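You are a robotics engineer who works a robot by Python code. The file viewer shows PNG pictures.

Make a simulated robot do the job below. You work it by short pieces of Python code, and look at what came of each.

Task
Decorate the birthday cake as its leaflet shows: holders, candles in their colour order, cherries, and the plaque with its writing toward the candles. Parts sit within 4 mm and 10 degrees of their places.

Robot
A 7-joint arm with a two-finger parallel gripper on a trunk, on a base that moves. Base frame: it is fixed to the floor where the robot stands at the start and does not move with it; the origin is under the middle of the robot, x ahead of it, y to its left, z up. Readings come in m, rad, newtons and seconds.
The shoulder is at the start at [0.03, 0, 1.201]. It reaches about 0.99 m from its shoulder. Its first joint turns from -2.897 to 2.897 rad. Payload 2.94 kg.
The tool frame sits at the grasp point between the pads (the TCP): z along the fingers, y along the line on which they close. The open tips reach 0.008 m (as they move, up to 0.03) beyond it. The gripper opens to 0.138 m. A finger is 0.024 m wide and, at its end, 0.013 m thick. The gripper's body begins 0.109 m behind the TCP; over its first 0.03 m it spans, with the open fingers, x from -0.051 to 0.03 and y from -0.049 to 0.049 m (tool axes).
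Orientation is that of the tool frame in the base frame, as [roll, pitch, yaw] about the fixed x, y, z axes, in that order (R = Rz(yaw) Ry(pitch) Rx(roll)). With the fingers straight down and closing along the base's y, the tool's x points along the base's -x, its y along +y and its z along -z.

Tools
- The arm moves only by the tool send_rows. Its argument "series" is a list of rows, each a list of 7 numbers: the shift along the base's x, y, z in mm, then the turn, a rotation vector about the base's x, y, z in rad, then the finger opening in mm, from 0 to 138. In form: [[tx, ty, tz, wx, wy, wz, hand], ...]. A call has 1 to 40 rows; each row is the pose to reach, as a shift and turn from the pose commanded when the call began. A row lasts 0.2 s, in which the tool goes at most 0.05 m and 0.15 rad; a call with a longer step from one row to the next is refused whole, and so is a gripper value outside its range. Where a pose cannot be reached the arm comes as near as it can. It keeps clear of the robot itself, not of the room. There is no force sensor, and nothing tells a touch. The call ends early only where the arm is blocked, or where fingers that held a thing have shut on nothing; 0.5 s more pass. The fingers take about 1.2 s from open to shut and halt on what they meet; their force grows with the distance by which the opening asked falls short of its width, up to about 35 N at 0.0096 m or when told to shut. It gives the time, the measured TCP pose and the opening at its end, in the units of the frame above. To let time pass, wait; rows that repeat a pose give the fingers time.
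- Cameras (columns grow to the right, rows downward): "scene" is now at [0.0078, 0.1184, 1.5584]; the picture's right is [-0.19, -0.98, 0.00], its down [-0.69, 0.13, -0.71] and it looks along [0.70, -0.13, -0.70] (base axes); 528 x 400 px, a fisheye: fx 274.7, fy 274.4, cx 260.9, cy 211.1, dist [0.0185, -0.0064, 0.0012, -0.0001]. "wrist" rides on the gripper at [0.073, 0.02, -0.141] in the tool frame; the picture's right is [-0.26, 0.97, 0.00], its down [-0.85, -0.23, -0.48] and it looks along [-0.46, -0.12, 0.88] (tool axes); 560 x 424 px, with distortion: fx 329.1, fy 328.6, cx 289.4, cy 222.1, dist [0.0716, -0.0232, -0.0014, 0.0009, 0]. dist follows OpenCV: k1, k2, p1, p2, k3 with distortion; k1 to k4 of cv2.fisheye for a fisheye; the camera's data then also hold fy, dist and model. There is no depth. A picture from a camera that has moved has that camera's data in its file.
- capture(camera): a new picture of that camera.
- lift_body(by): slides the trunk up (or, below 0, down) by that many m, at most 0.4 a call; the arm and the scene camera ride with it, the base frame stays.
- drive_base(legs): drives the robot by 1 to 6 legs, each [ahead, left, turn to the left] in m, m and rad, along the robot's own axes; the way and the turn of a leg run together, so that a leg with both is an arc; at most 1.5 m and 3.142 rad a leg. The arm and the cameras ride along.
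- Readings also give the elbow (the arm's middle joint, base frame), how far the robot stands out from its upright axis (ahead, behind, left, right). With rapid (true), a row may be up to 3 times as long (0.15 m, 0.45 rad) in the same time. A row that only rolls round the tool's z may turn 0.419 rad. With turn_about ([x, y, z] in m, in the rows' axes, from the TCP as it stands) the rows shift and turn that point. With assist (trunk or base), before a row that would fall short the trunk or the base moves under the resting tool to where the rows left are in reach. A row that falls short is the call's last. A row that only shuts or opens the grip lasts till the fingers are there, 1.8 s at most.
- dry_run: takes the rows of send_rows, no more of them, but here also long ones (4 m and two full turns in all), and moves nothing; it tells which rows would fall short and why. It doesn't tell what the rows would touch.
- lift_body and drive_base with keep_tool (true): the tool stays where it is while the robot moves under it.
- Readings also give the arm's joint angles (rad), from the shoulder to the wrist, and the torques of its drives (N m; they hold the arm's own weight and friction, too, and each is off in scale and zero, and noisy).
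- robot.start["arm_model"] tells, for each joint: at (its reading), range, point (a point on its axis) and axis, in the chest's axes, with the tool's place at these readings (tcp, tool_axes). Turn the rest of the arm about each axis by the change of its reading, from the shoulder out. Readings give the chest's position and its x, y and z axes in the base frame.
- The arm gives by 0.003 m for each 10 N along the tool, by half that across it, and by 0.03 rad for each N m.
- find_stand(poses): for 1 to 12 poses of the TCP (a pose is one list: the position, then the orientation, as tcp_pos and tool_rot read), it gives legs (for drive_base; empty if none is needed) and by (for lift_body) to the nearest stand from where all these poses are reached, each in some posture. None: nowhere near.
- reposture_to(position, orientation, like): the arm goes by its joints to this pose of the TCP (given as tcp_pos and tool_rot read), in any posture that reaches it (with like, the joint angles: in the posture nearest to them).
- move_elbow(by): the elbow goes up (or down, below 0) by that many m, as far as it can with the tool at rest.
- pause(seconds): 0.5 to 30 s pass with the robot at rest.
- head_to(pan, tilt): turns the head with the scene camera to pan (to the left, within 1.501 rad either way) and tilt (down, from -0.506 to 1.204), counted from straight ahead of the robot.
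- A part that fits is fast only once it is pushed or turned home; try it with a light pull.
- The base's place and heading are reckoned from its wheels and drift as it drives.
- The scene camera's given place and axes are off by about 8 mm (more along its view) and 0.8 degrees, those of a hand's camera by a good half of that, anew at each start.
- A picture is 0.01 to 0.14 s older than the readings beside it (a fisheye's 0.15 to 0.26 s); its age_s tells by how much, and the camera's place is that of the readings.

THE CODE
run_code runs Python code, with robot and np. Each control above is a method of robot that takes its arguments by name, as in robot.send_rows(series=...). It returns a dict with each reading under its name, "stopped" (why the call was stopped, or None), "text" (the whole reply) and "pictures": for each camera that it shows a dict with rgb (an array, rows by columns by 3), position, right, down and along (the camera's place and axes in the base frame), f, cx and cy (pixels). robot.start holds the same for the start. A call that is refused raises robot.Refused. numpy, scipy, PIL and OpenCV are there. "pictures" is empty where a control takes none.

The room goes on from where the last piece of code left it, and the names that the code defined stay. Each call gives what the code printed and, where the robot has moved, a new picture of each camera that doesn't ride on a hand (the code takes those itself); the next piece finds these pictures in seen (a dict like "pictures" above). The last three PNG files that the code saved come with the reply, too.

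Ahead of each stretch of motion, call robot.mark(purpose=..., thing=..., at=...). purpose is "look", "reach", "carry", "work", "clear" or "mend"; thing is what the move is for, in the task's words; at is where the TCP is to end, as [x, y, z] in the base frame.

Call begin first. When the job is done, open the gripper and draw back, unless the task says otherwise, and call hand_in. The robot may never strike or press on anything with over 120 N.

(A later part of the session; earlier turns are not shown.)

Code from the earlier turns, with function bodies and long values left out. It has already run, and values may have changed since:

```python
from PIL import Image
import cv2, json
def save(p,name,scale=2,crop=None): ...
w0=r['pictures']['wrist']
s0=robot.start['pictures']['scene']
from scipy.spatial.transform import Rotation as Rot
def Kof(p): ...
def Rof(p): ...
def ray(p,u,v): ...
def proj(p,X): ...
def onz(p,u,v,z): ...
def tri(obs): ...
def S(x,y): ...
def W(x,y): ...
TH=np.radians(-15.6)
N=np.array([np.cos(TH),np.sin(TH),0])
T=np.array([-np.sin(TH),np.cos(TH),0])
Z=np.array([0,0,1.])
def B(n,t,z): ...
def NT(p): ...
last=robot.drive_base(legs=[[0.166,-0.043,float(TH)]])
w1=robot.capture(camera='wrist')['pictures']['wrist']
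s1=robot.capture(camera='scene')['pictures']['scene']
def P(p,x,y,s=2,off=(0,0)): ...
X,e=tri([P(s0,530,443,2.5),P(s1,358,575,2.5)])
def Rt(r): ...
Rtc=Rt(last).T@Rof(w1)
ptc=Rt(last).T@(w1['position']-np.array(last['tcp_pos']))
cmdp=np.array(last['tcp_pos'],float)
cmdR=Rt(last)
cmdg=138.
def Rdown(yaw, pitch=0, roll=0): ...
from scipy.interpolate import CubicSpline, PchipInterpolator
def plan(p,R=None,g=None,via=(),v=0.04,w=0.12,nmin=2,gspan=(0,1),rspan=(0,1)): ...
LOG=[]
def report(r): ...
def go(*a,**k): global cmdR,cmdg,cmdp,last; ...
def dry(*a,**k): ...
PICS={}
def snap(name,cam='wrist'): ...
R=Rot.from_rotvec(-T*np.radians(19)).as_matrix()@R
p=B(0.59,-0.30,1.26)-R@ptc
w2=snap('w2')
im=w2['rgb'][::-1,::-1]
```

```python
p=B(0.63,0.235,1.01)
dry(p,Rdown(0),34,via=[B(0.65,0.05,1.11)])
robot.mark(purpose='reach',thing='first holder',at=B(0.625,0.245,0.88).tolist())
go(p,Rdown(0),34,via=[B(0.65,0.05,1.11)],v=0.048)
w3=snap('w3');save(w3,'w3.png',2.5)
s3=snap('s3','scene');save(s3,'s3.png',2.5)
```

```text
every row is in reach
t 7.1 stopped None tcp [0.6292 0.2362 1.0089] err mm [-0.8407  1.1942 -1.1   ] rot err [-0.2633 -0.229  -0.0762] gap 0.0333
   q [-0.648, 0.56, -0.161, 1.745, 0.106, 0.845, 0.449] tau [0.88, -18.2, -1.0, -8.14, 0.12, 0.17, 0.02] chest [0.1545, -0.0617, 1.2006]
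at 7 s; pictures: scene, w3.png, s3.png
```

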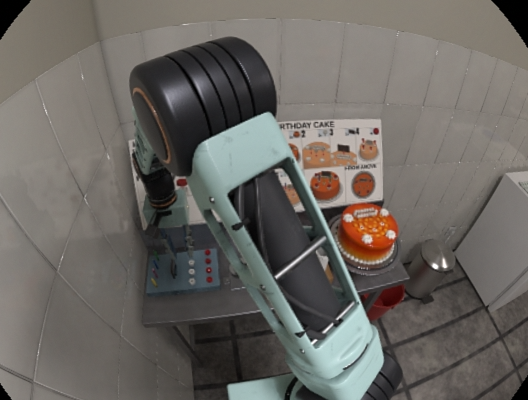

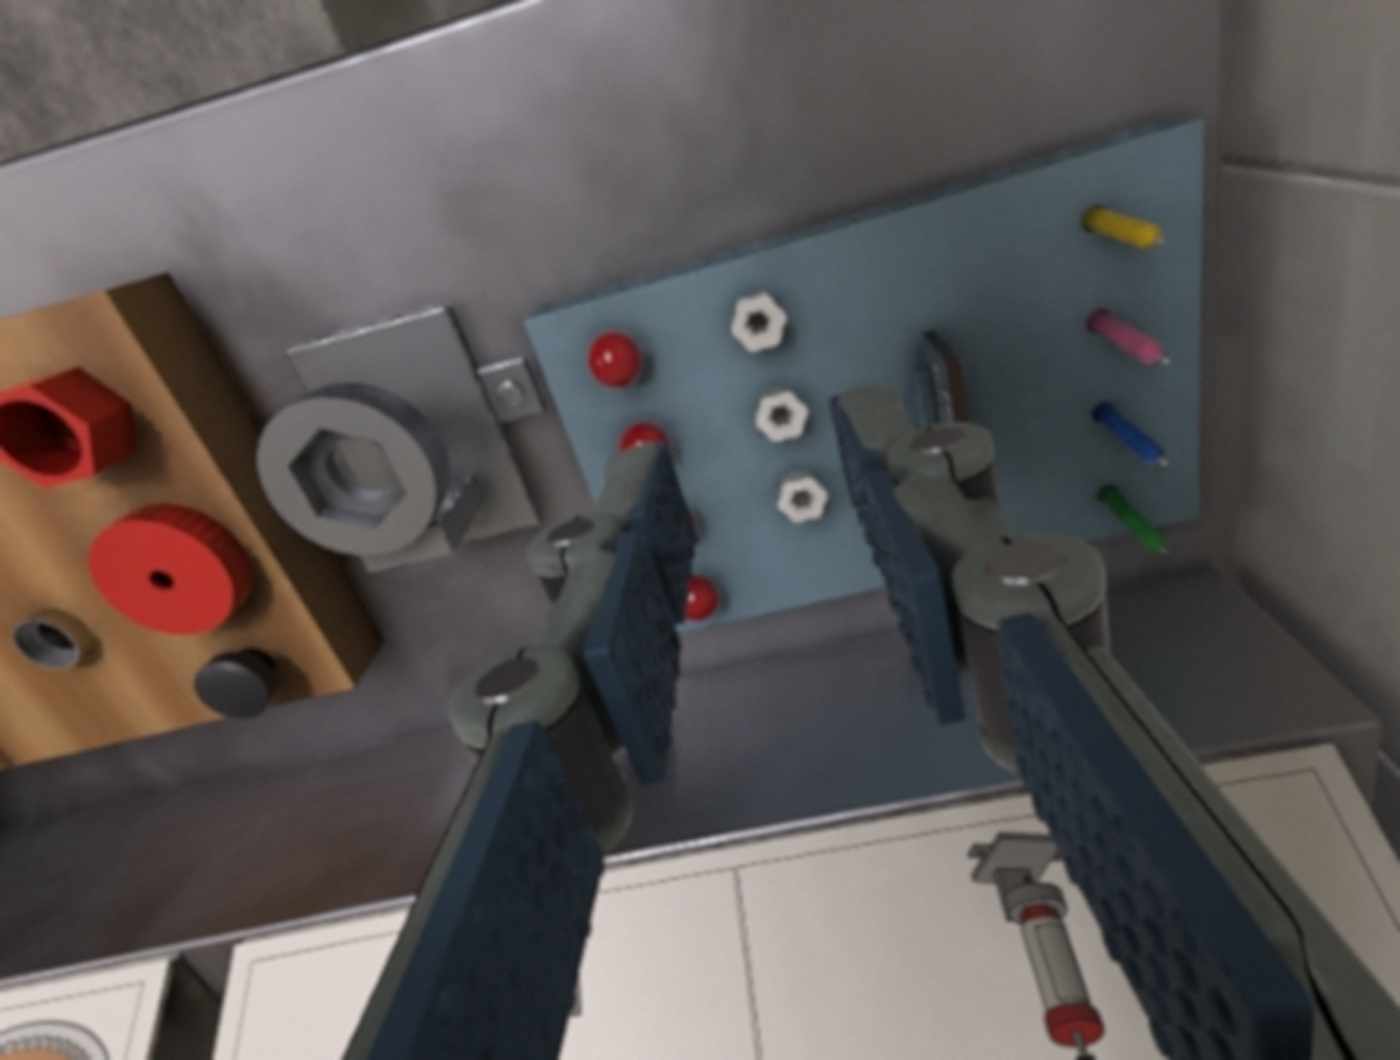

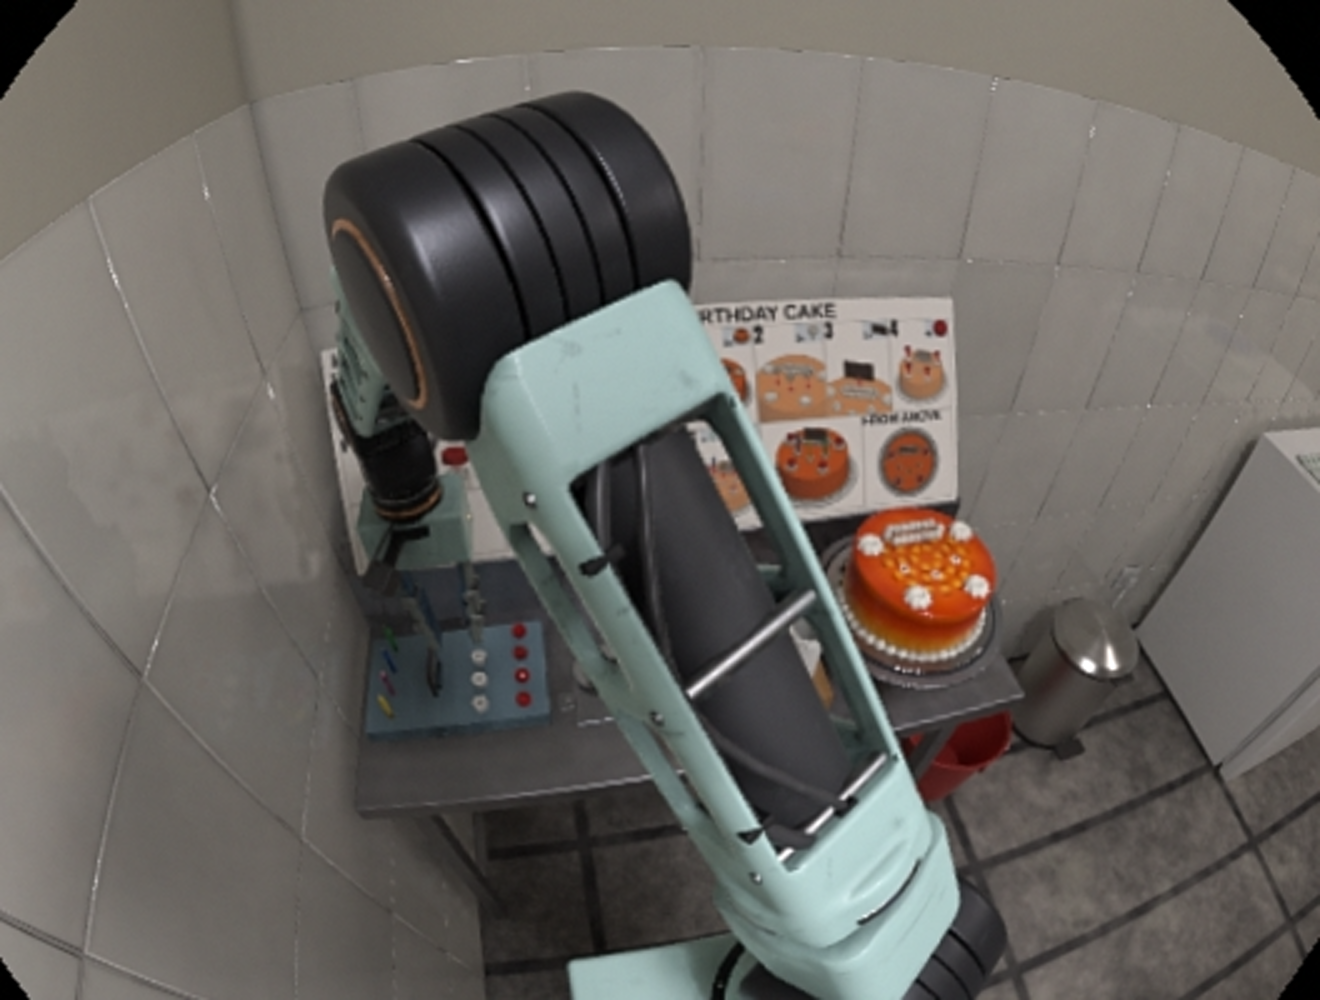

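```python
def zoom(p,c,half=20,s=12,marks=(),grid=10):
    im=p['rgb'].astype(np.uint8)
    hx,hy=(half,half) if np.isscalar(half) else half
    x0=int(round(c[0]))-hx;y0=int(round(c[1]))-hy
    M=np.array([[s,0,-x0*s],[0,s,-y0*s]],float)
    o=cv2.warpAffine(im,M,(2*hx*s,2*hy*s),flags=cv2.INTER_CUBIC)
    for x in range(x0,x0+2*hx):
        if x%grid==0: cv2.line(o,((x-x0)*s,0),((x-x0)*s,8),(0,255,0),1);cv2.putText(o,str(x),((x-x0)*s+2,20),0,0.4,(0,255,0),1)
    for y in range(y0,y0+2*hy):
        if y%grid==0: cv2.line(o,(0,(y-y0)*s),(8,(y-y0)*s),(0,255,0),1);cv2.putText(o,str(y),(10,(y-y0)*s+4),0,0.4,(0,255,0),1)
    for m in marks: cv2.drawMarker(o,(int(round((m[0]-x0)*s)),int(round((m[1]-y0)*s))),(0,255,0),cv2.MARKER_CROSS,7,1)
    return o
def sv(o,n): Image.fromarray(o).save(n)
def ortho(p,c,z,half=0.02,res=0.0001):
    hn,ht=(half,half) if np.isscalar(half) else half
    ns=c[0]+hn-np.arange(int(round(2*hn/res)))*res; ts=c[1]+ht-np.arange(int(round(2*ht/res)))*res
    nn,tt=np.meshgrid(ns,ts,indexing='ij')
    X=nn[...,None]*N+tt[...,None]*T+z*Z
    uv=proj(p,X.reshape(-1,3)).reshape(nn.shape+(2,)).astype(np.float32)
    return cv2.remap(p['rgb'].astype(np.uint8),uv[...,0],uv[...,1],cv2.INTER_CUBIC)
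for n,o in [('red',[P(w3,161,578,2.5),P(w1,711,260)]),('cherry1',[P(w3,614,359,2.5),P(w1,1009,115)]),('h3',[P(w3,802,498,2.5),P(w1,1097,207)]),('h2',[P(w3,782,415,2.5),P(w1,1102,149)]),('h1',[P(w3,759,321,2.5),P(w1,1108,88)]),('traycorner',[P(w3,526,319,2.5),P(w1,951,91)])]:
    X,e=tri(o);print(n,NT(X),e)
for p in (w2,w3): print(p['R'].T@(p['position']-p['tcp']), Rot.from_matrix(p['R'].T@Rof(p)).as_rotvec())
sv(zoom(w3,(305,235),(100,90),7),'a.png')
sv(ortho(w3,(0.665,0.27),0.858,(0.075,0.12),0.0002),'b.png')
```

```text
red [ 0.6605 -0.0021  0.8632] [0.239346745198675, 0.23934674519835292]
cherry1 [0.6261 0.1951 0.8475] [0.17111915575958164, 0.1711191557594661]
h3 [0.6975 0.2499 0.8527] [0.4854683149062592, 0.48546831490635817]
h2 [0.6619 0.25   0.8513] [0.1514460630681104, 0.15144606306790295]
h1 [0.6264 0.2501 0.8501] [0.05701381719832344, 0.0570138171983368]
traycorner [0.6051 0.1658 0.8353] [1.3273356141126802, 1.3273356141127461]
[ 0.0721  0.0204 -0.1412] [-0.3483 -0.455   1.7932]
[ 0.0715  0.0199 -0.1414] [-0.3485 -0.4537  1.7934]
at 7 s; pictures: a.png, b.png
```

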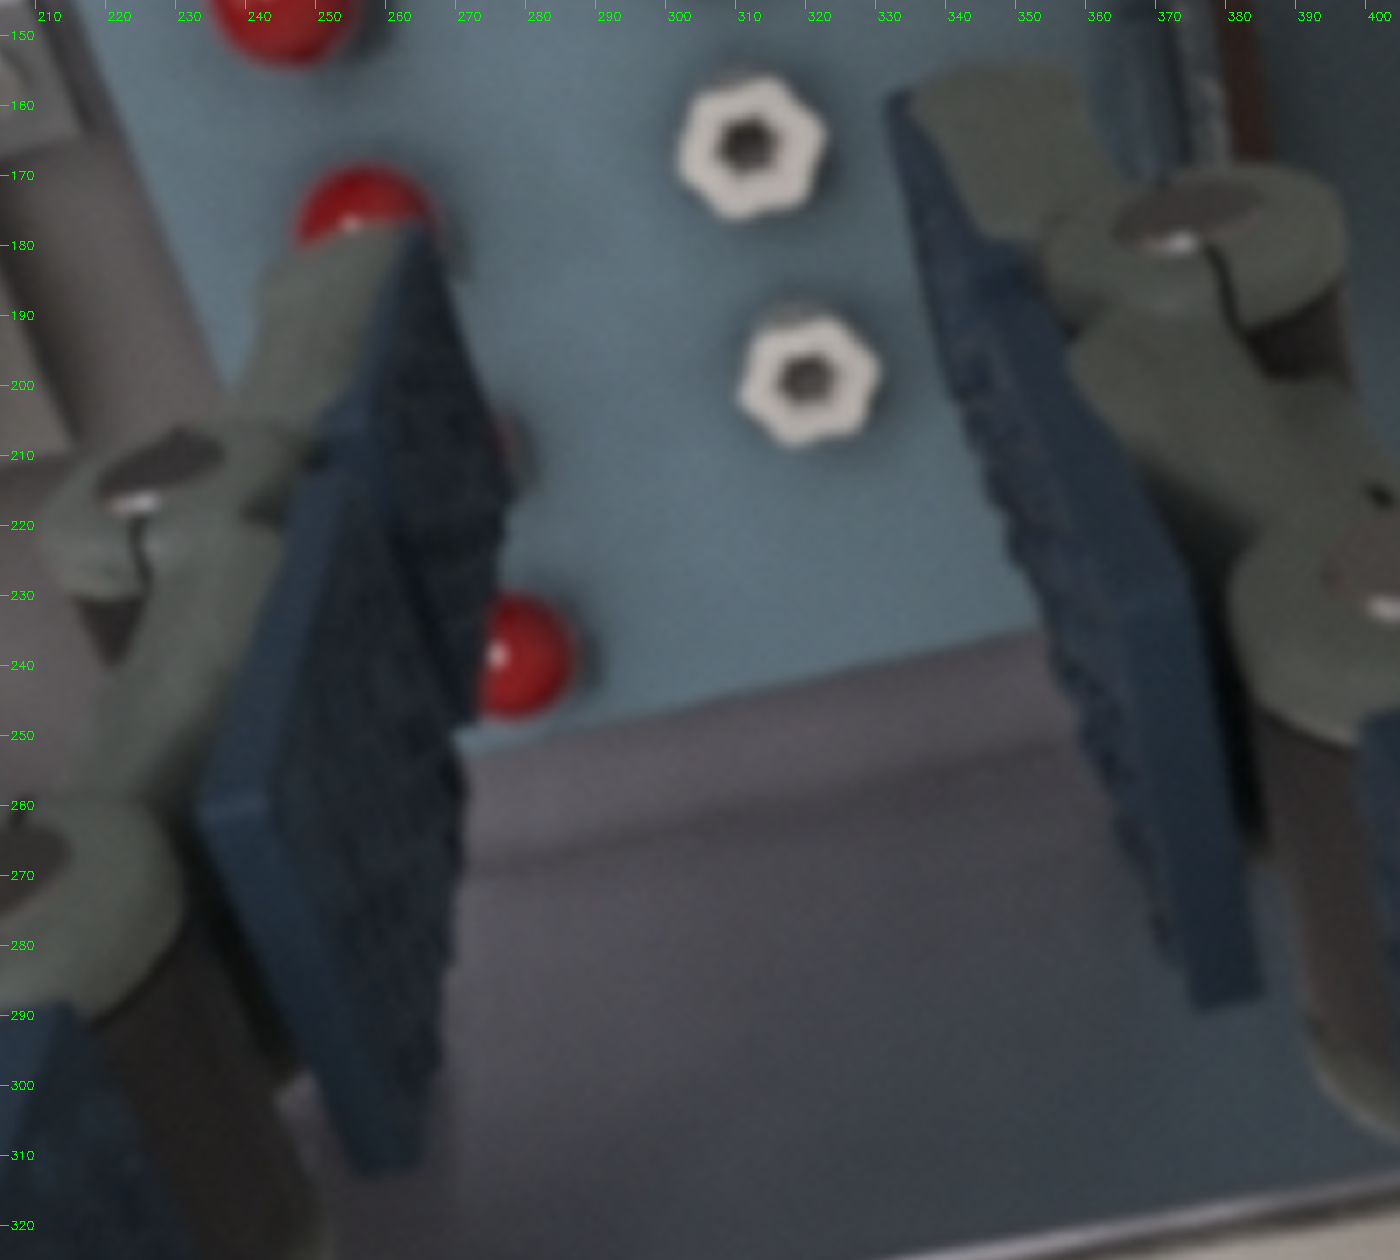

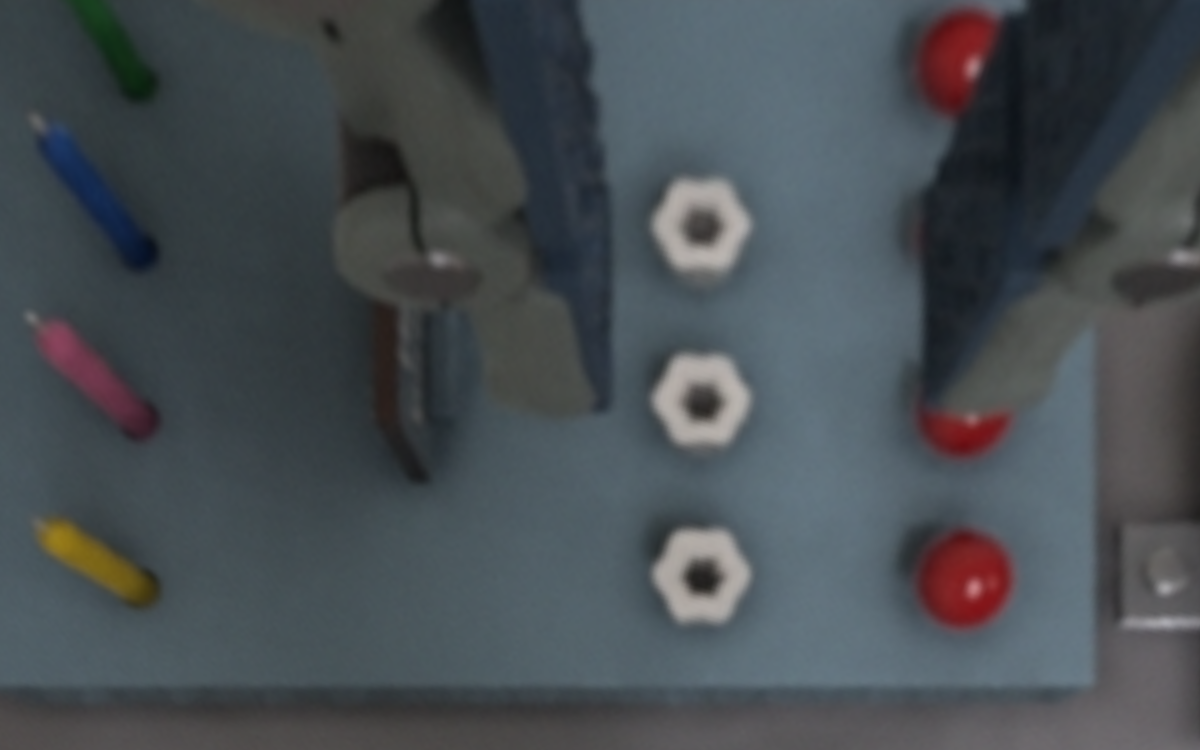

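```python
ptc=np.mean([Rt(robot.start).T@(w0['position']-np.array(robot.start['tcp_pos'])),ptc]+[p['R'].T@(p['position']-p['tcp']) for p in (w2,w3)],axis=0)
Rtc=Rot.from_rotvec([-0.3478,-0.4545,1.7930]).as_matrix()
print(ptc)
def toolcam(pt=None,Rc=None):
    pt=ptc if pt is None else pt; Rc=Rtc if Rc is None else Rc
    return dict(w3,position=pt,right=Rc[:,0],down=Rc[:,1],along=Rc[:,2])
tc=toolcam()
def onx(uv,x,ax=0,c=None):
    o,d=ray(tc if c is None else c,*uv);return (o+d*(x-o[ax])/d[ax])*1000
print('gap33',onx((331.3,158.5),.012),onx((265.5,177),.012),onx((277.5,213),-.012),onx((339,197),-.012))
print('pad top',onx((243,260),.012),onx((365.5,231.5),.012),onx((264,312),-.012),onx((375.5,290),-.012))
sv(np.hstack([zoom(w1,(150,265),(45,55),7),zoom(w1,(500,180),(45,55),7)]),'a.png')
sv(np.hstack([zoom(w2,(150,265),(45,55),7),zoom(w2,(500,180),(45,55),7)]),'b.png')
sv(zoom(s3,(180,245),(45,55),10),'c.png')
```

```text
[ 0.0714  0.0204 -0.1411]
gap33 [12.     27.99   33.8099] [12.     -9.3877 31.6064] [-12.      -9.4763  33.1894] [-12.      27.7129  34.5389]
pad top [ 12.     -12.2865 -47.1039] [ 12.      30.3519 -46.6815] [-12.     -12.0679 -47.9519] [-12.      29.7702 -48.2773]
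at 7 s; pictures: a.png, b.png, c.png
```

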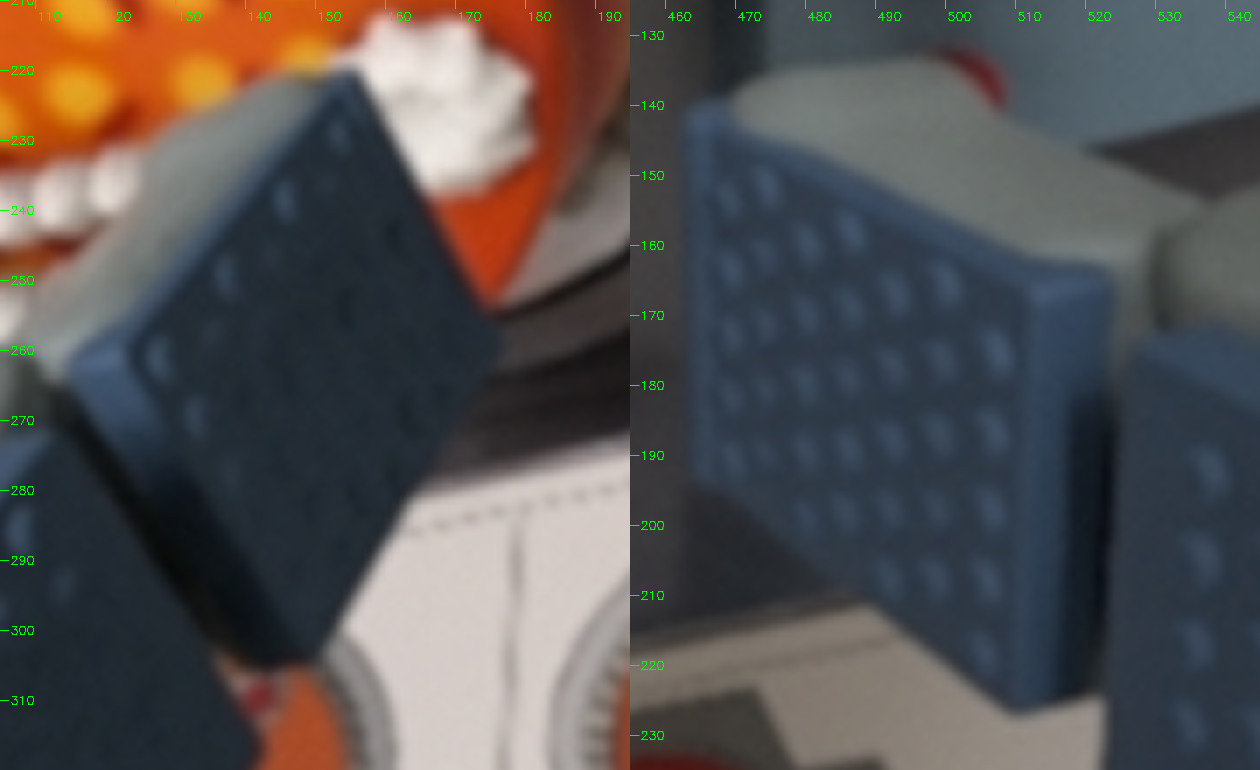

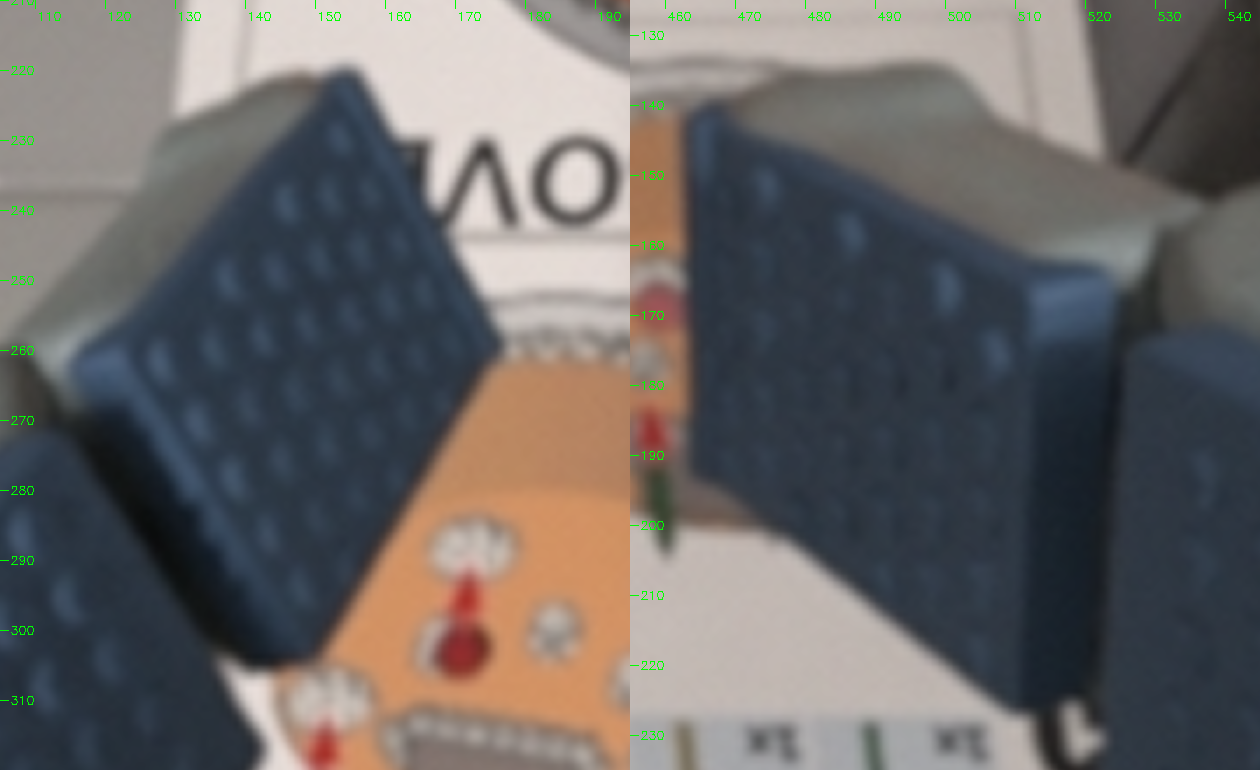

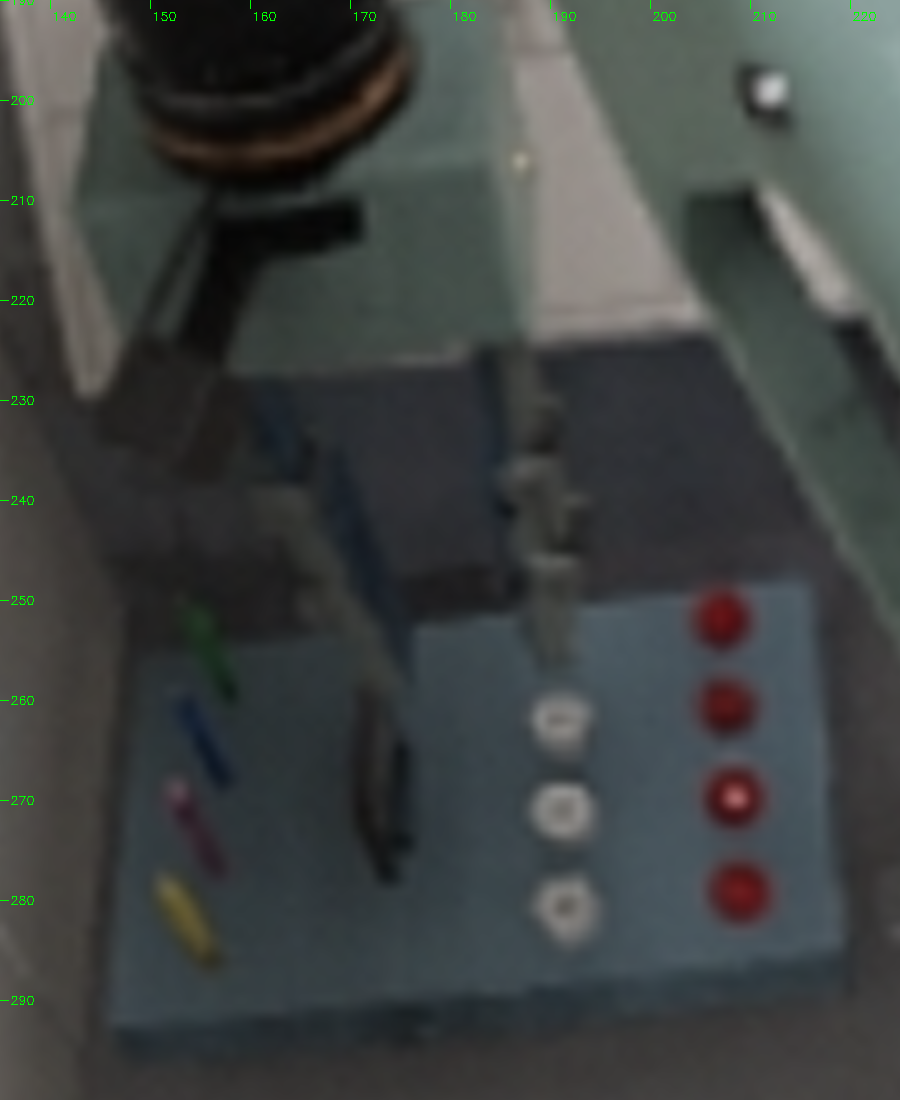

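```python
print('gap138',onx((462.3,140.3),.012),onx((156,219.5),.012),onx((463.3,194),-.012),onx((177,259.5),-.012))
print('pad top',onx((511.5,166),.012),onx((123,260),.012),onx((509.5,227),-.012),onx((150,304.5),-.012))
sv(zoom(w2,(280,212),(280,212),3,grid=20),'a.png')
# scene view of gripper with projected model
def gpts(r,gap,zt):
    R=Rt(r);p=np.array(r['tcp_pos'])
    L=[[x,y,zt] for x in(.012,-.012) for y in(gap/2,-gap/2)]+[[x,y,-.109] for x in (.03,-.051) for y in (.049,-.049)]
    return p+np.array(L)@R.T
sv(np.hstack([zoom(s3,(175,235),(35,45),10,proj(s3,gpts(last,.0333,.03))),zoom(s0,(312,150),(50,45),10,proj(s0,gpts(robot.start,.138,.008)))]),'b.png')
```

```text
gap138 [12.     85.7546 11.1383] [ 12.     -66.5217   9.3739] [-12.      83.158    4.9528] [-12.     -64.8442   6.2212]
pad top [ 12.      86.3825 -25.2979] [ 12.     -67.5175 -26.1627] [-12.      85.2368 -28.0178] [-12.     -66.5495 -27.8636]
at 7 s; pictures: a.png, b.png
```

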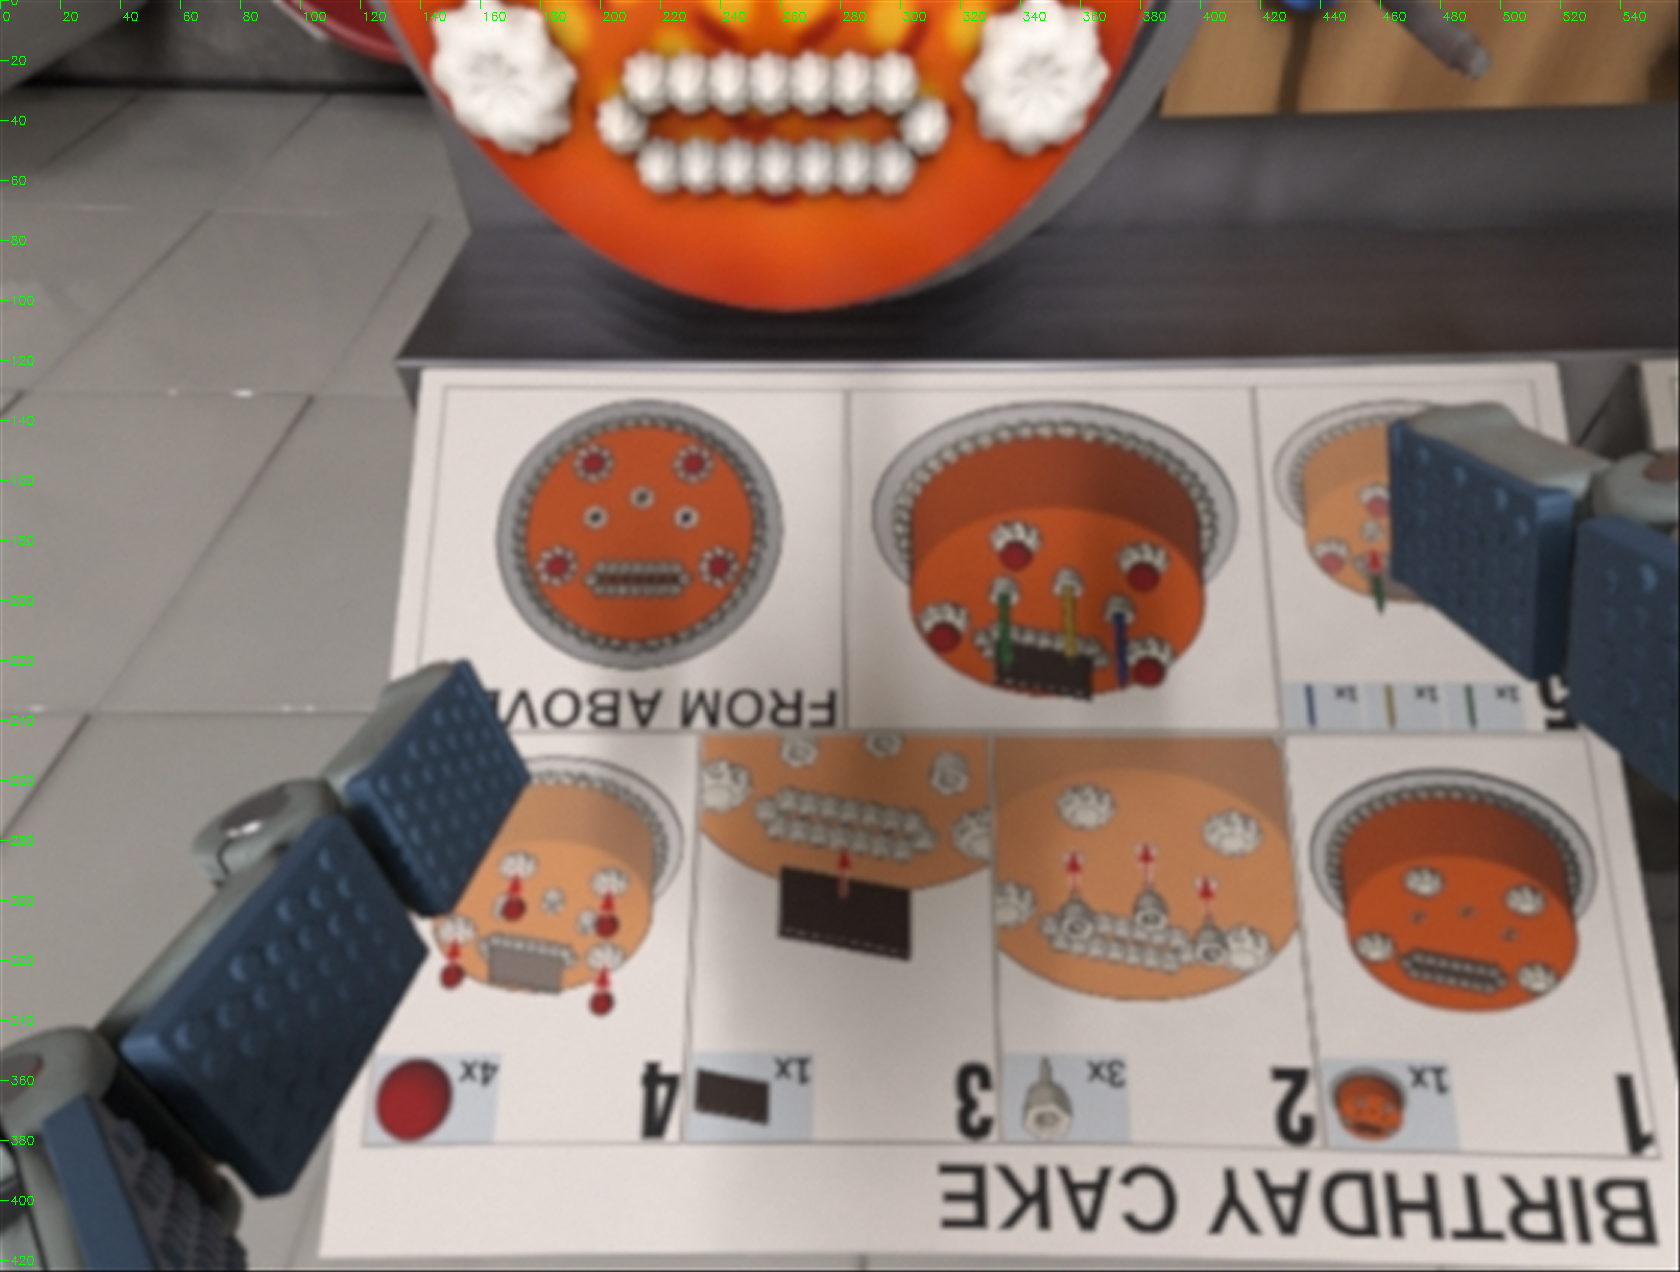

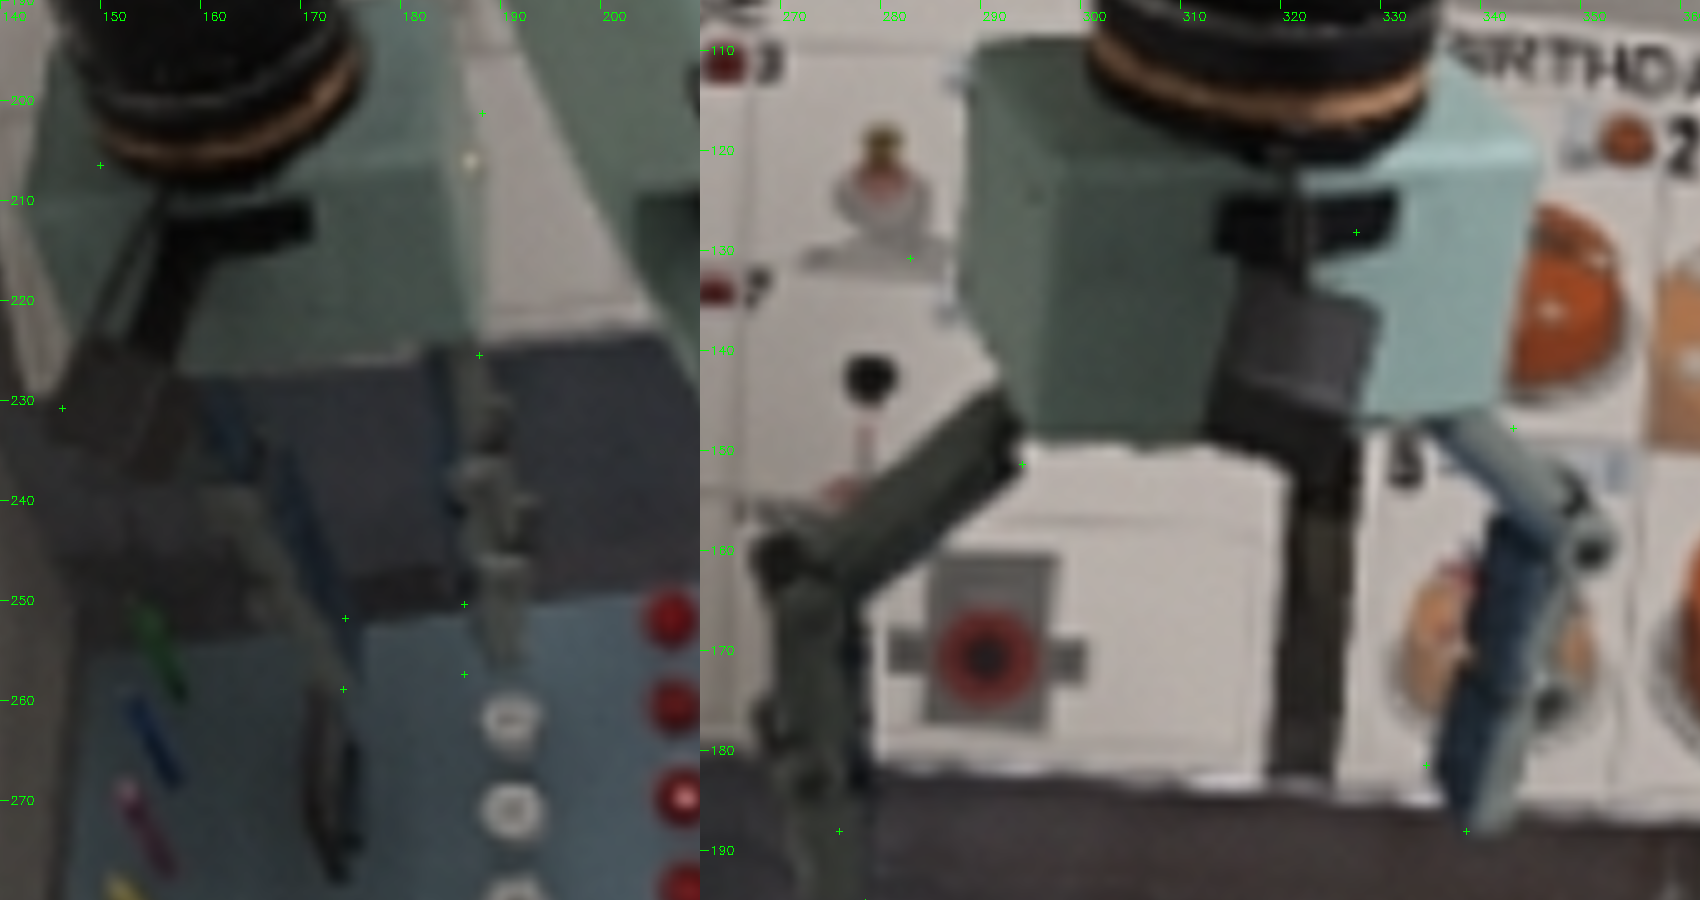

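```python
from scipy.optimize import least_squares
for nm,p,r in (('w0',w0,robot.start),):
    p['tcp']=np.array(r['tcp_pos']);p['R']=Rt(r);PICS[nm]=p
w1['tcp']=np.array([0.5617,-0.2432,1.1885]);w1['R']=Rot.from_euler('xyz',[3.141,0,2.877]).as_matrix();PICS['w1']=w1
def toolpose(p):
    # mean of the reading and of the pose implied by the picture's camera data
    R2=Rof(p)@Rtc.T; R=Rot.from_matrix([R2,p['R']]).mean().as_matrix()
    return (p['tcp']+p['position']-R@ptc)/2,R
OBS={}
def add(pt,pic,x,y,s=1): OBS.setdefault(pt,{})[pic]=np.array([(x+.5)/s-.5,(y+.5)/s-.5])
def blob(p,c,r=8,dark=False,ch=None):
    im=p['rgb'].astype(float); g=im.min(2) if ch is None else ch(im)
    if dark: g=-g
    c=np.array(c,float);yy,xx=np.mgrid[:g.shape[0],:g.shape[1]]
    for _ in range(5):
        m=(xx-c[0])**2+(yy-c[1])**2<r*r
        lo,hi=np.percentile(g[m],15),np.percentile(g[m],95)
        w=np.clip((g-lo)/(hi-lo)-0.35,0,0.3)*m
        c=np.array([(w*xx).sum(),(w*yy).sum()])/w.sum()
    return c
for pt,d in dict(red={'w0':(505,487,2),'w1':(711,260,2),'w3':(161,578,2.5)},c1={'w0':(742,443,2),'w1':(1009,115,2),'w3':(614,359,2.5)},
  h3={'w0':(797,519,2),'w1':(1098,207,2),'w3':(802,498,2.5)},h2={'w0':(805,484,2),'w1':(1104,149,2),'w3':(782,415,2.5)},h1={'w0':(812,446,2),'w1':(1110,87,2),'w3':(759,321,2.5)},
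  tc={'w0':(705,416,2),'w1':(951,91,2),'w3':(526,319,2.5)},bc={'w0':(548,366,2),'w1':(737,79,2),'w3':(107,291,2.5)},bc2={'w0':(550,551,2),'w1':(771,345,2),'w3':(353,689,2.5)},
  screw={'w0':(676,434,2),'w3':(511,390,2.5)},noz={'w0':(426,497,2),'w1':(618,304,2)},sL={'w0':(47,551,2),'w1':(256,397,2)},
  lBL={'w0':(452,665,2),'w1':(697,484,2),'w2':(1556,363,3)},rod={'w1':(505,412,2),'w2':(1478,68,3)},lsyr={'w0':(995,676,2),'w3':(1334,745,2.5)},lsyr2={'w0':(488,666,2),'w1':(738,477,2),'w3':(235,944,2.5)},
  l1={'w0':(318,673,2),'w1':(551,525,2),'w2':(1254,385,3)},l2={'w1':(358,571,2),'w2':(847,391,3)},l3={'w1':(571,715,2),'w2':(1285,732,3)},l4={'w1':(421,745,2),'w2':(993,732,3)}).items():
    for k,v in d.items(): add(pt,k,*v)
add('lBL','w3',167,958,2.5)
FING=[(138.1,'t',(462.3,140.3),(156,219.5),(463.3,194),(177,259.5)),(138.1,'b',(511.5,165),(123,260),(509.5,227),(150,304.5)),(33.3,'t',(331.3,158.5),(265.5,177),(339,197),(277.5,213))]
HE=np.zeros(6);DP={};PT={};ODO=np.zeros(3)
def campose(p,he,dp=np.zeros(6),odo=None):
    t,R=p['tp'] if 'tp' in p else p.setdefault('tp',toolpose(p))
    if odo is not None:
        Rz=Rot.from_euler('z',odo[2]).as_matrix();t=Rz@t+[odo[0],odo[1],0];R=Rz@R
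    Rn=Rot.from_rotvec(dp[3:]).as_matrix()@R
    mid=t+R@ptc/2+dp[:3]
    return mid+Rn@(ptc/2+he[:3]),Rn@Rot.from_rotvec(he[3:]).as_matrix()@Rtc
dd=np.array(w3['dist'])
def pj(Xc):
    Xc=np.atleast_2d(Xc);x=Xc[:,0]/Xc[:,2];y=Xc[:,1]/Xc[:,2];r2=x*x+y*y;k=1+dd[0]*r2+dd[1]*r2*r2
    return np.c_[329.1*(x*k+2*dd[2]*x*y+dd[3]*(r2+2*x*x))+289.4,328.6*(y*k+dd[2]*(r2+2*y*y)+2*dd[3]*x*y)+222.1]
def C(name):
    p=PICS[name];o,R=campose(p,HE,DP.get(name,np.zeros(6)),ODO if name=='w0' else None)
    return dict(p,position=o,right=R[:,0],down=R[:,1],along=R[:,2])
def TC(): return toolcam(ptc+HE[:3],Rot.from_rotvec(HE[3:]).as_matrix()@Rtc)
def TP(name):
    c=C(name);t=TC();R=Rof(c)@Rof(t).T;return c['position']-R@t['position'],R
SIG={};SAMEZ=[['h1','h2','h3'],['bc','bc2'],['lBL','lsyr','lsyr2']]
def BA(verbose=True):
    global HE,ODO,FP
    pts=[k for k in OBS if len(OBS[k])>=2 or any(k in s for s in SAMEZ)];pics=sorted({q for k in pts for q in OBS[k]})
    for k in pts:
        if k not in PT: PT[k]=tri([(C(q),*uv) for q,uv in OBS[k].items()])[0]
    idx={q:[i for i,k in enumerate(pts) if q in OBS[k]] for q in pics}
    uv={q:np.array([OBS[pts[i]][q] for i in idx[q]]) for q in pics}
    sg={q:np.array([SIG.get((pts[i],q),0.6) for i in idx[q]])[:,None] for q in pics}
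    nf=len(FING)
    def un(x): return x[:6],x[6:9],x[9:11+nf],x[11+nf:11+nf+6*len(pics)].reshape(-1,6),x[11+nf+6*len(pics):].reshape(-1,3)
    def f(x,det=False):
        he,odo,fp,dp,X=un(x);r=[he[:3]/.007,he[3:]/.008,odo/[.01,.01,.02],(dp/([.0004]*3+[.001]*3)).ravel(),[(fp[0]-.0007)/.0007,(fp[1]-.0115)/.0007,(fp[2]-.0077)/.0007,(fp[4]-.0295)/.001]]
        for j,q in enumerate(pics):
            o,R=campose(PICS[q],he,dp[j],odo if q=='w0' else None);e=pj((X[idx[q]]-o)@R)-uv[q];r.append((e/sg[q]).ravel())
            if det: print(q,'dp',np.round(NT(dp[j,:3])*1000,1),np.round(dp[j,3:]*1000,1),'rms %.2f'%np.sqrt((e**2).mean()),[(pts[i],np.round(ee,1)) for i,ee in zip(idx[q],e) if np.abs(ee).max()>1])
        o=ptc+he[:3];R=Rot.from_rotvec(he[3:]).as_matrix()@Rtc
        for j,F in enumerate(FING):
            y=F[0]/2000+fp[0];Xf=np.array([[fp[1],y,fp[2+j]],[fp[1],-y,fp[2+j]],[-fp[1],y,fp[2+j]],[-fp[1],-y,fp[2+j]]])
            e=pj((Xf-o)@R)-np.array(F[2:]);r.append(e.ravel()/1.0)
            if det>1: print('fing',np.round(e.ravel(),1))
        for s in SAMEZ:
            z=X[[pts.index(k) for k in s if k in pts],2];r.append((z-z.mean())/.0003)
        return np.concatenate(r)
    x0=np.r_[HE,ODO,.0007,.0115,[.008,-.025,.03,.03,.03,.03][:nf],np.ravel([DP.get(q,np.zeros(6)) for q in pics]),np.ravel([PT[k] for k in pts])]
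    s=least_squares(f,x0,loss='soft_l1',f_scale=2,x_scale=0.001)
    HE,ODO,FP,dp,X=un(s.x);sd=un(np.sqrt(np.diag(np.linalg.inv(s.jac.T@s.jac))))
    for j,q in enumerate(pics):DP[q]=dp[j]
    for j,k in enumerate(pts):PT[k]=X[j]
    print('HE',HE*1000,'sd',sd[0]*1000,'fp',FP*1000)
    if verbose:
        f(s.x,verbose)
    return {k:sd[4][j]*1000 for j,k in enumerate(pts)}
sd=BA(2);print(ODO)
for k in PT: print(k,NT(PT[k]),np.round(sd[k],1))
```

```text
HE [-6.7805 -9.0343 10.5266  5.1346  6.2842  5.2397] sd [0.4945 0.4879 1.0865 2.547  3.0645 1.7627] fp [  0.5518  11.4978   7.4575 -26.065   30.0582]
w0 dp [-0.   0.   0.3] [ 0.2 -0.7 -0. ] rms 0.40 [('tc', array([ 1.1, -0.5]))]
w1 dp [-0.1  0.1 -0.4] [ 0.5  0.5 -0.6] rms 0.39 [('tc', array([0.1, 1.7]))]
w2 dp [ 0.1 -0.1  0.1] [-0.4 -0.1  0.1] rms 0.23 []
w3 dp [-0.  -0.1  0. ] [-0.3  0.2  0.3] rms 0.25 []
fing [ 0.6 -0.  -0.5 -0.1  0.8 -3.6 -0.6 -1.1]
fing [-0.5  1.6 -0.2  0.4 -0.9  0.1  0.7  0.4]
fing [-0.2 -0.6 -0.1 -1.7  1.1  1.6  0.5  0.8]
[-0.0022  0.0029  0.0022]
red [ 0.6644 -0.0138  0.8528] [1.1 1.2 1.5]
c1 [0.6313 0.1835 0.8345] [1.1 0.9 2. ]
h3 [0.7033 0.2385 0.8388] [1.3 0.9 2.1]
h2 [0.6674 0.2389 0.8388] [1.2 0.8 2.1]
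h1 [0.6314 0.2388 0.8387] [1.  0.8 2.1]
tc [0.6107 0.1541 0.8235] [1.1 1.  2. ]
bc [0.5636 0.022  0.8372] [1.1 1.1 1.5]
bc2 [0.7429 0.0209 0.8374] [1.3 1.3 1.5]
screw [0.6386 0.1322 0.8056] [1.2 1.3 2.8]
noz [ 0.6807 -0.083   0.843 ] [1.8 1.4 3.9]
sL [ 0.645  -0.2961  0.9652] [1.3 2.6 3.3]
lBL [ 0.8026 -0.0577  0.9138] [1.  1.1 1.3]
rod [ 0.6884 -0.1587  0.9711] [1.  0.8 1.7]
lsyr [0.8064 0.3932 0.9137] [1.6 1.1 1.3]
lsyr2 [ 0.8035 -0.028   0.9137] [1.1 1.1 1.3]
l1 [ 0.8048 -0.1671  0.9213] [1.3 1.  1.8]
l2 [ 0.8047 -0.3183  0.9235] [1.8 1.2 2.9]
l3 [ 0.8692 -0.1676  1.0352] [1.6 0.8 1.6]
l4 [ 0.8705 -0.2669  1.0347] [1.8 1.  1.8]
at 7 s; pictures: none, as the robot has not moved
```

```python
c=C('w3')
ims=[ortho(c,NT(PT[k]),PT[k][2],0.015,0.00007) for k in('h1','h2','h3')]
sv(np.hstack(ims),'a.png')
def radial(im,res,n=72,thr=None):
    g=im[...,0].astype(np.float32);h=g.shape[0]/2
    a=np.radians(np.arange(n)*360/n);rr=np.arange(0,h-1,0.25)
    G=cv2.remap(g,(h-np.outer(np.sin(a),rr)).astype(np.float32),(h-np.outer(np.cos(a),rr)).astype(np.float32),cv2.INTER_LINEAR)
    thr=(G.max()+np.median(G[:,-80:]))/2 if thr is None else thr
    return np.array([rr[np.where(x>thr)[0].max()] for x in G])*res*1000
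for im in ims: print(np.round(radial(im,0.00007,36),1))
```

```text
[ 9.5  9.8 10.1 10.2  9.6  8.8  8.5  9.   9.5  9.3  8.8  8.3  8.1  8.4
  9.   9.5  9.3  8.7  8.4  8.8  9.6  9.9  9.6  8.9  8.7  9.   9.6 10.1
 10.1  9.8  9.4  9.6 10.4 10.7 10.4  9.6]
[ 9.2  9.6 10.  10.   9.3  8.7  8.5  8.8  9.1  9.2  8.7  8.2  8.   8.2
  8.8  9.1  9.   8.6  8.4  8.5  9.1  9.8  9.9  9.5  9.3  9.7 10.  10.4
 10.4  9.9  9.6  9.9 10.4 10.6 10.1  9.4]
[ 9.1  9.5 10.  10.1  9.6  8.9  8.7  9.   9.3  9.3  9.   8.6  8.4  8.7
  9.1  9.3  9.1  8.7  8.5  8.7  9.4  9.9  9.8  9.5  9.1  9.1  9.6 10.2
 10.1  9.6  9.2  9.5 10.1 10.4 10.1  9.4]
at 7 s; pictures: a.png
```

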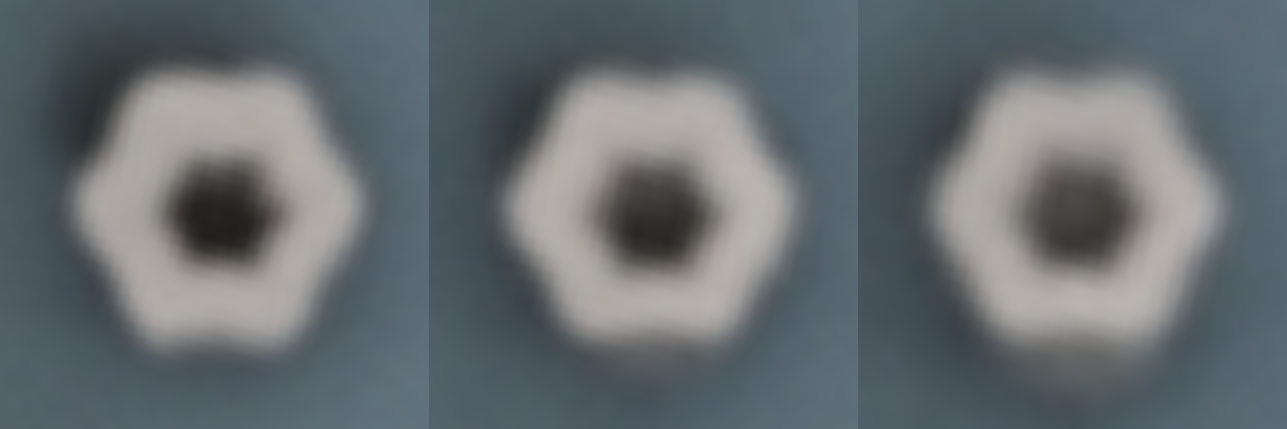

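```python
h=NT(PT['h1'])
robot.mark(purpose='reach',thing='first holder',at=B(h[0],h[1],0.857).tolist())
go(B(h[0],h[1],0.897),Rdown(30),30,v=0.03)
w4=snap('w4');save(w4,'w4.png',2.5)
c=C('w4');sv(zoom(c,(300,190),(110,90),6,proj(c,[PT[k] for k in('h1','h2','h3','c1')])),'a.png')
```

```text
t 8.7 stopped None tcp [0.6317 0.2387 0.8965] err mm [ 0.3059 -0.1431 -0.5   ] rot err [-0.2222  0.2026 -0.0419] gap 0.0306
   q [-0.534, 0.777, -0.01, 1.744, 0.009, 0.623, 0.002] tau [0.57, -20.13, -0.81, -6.74, 0.1, 0.28, 0.07] chest [0.1547, -0.0616, 1.2006]
at 9 s; pictures: scene, w4.png, a.png
```

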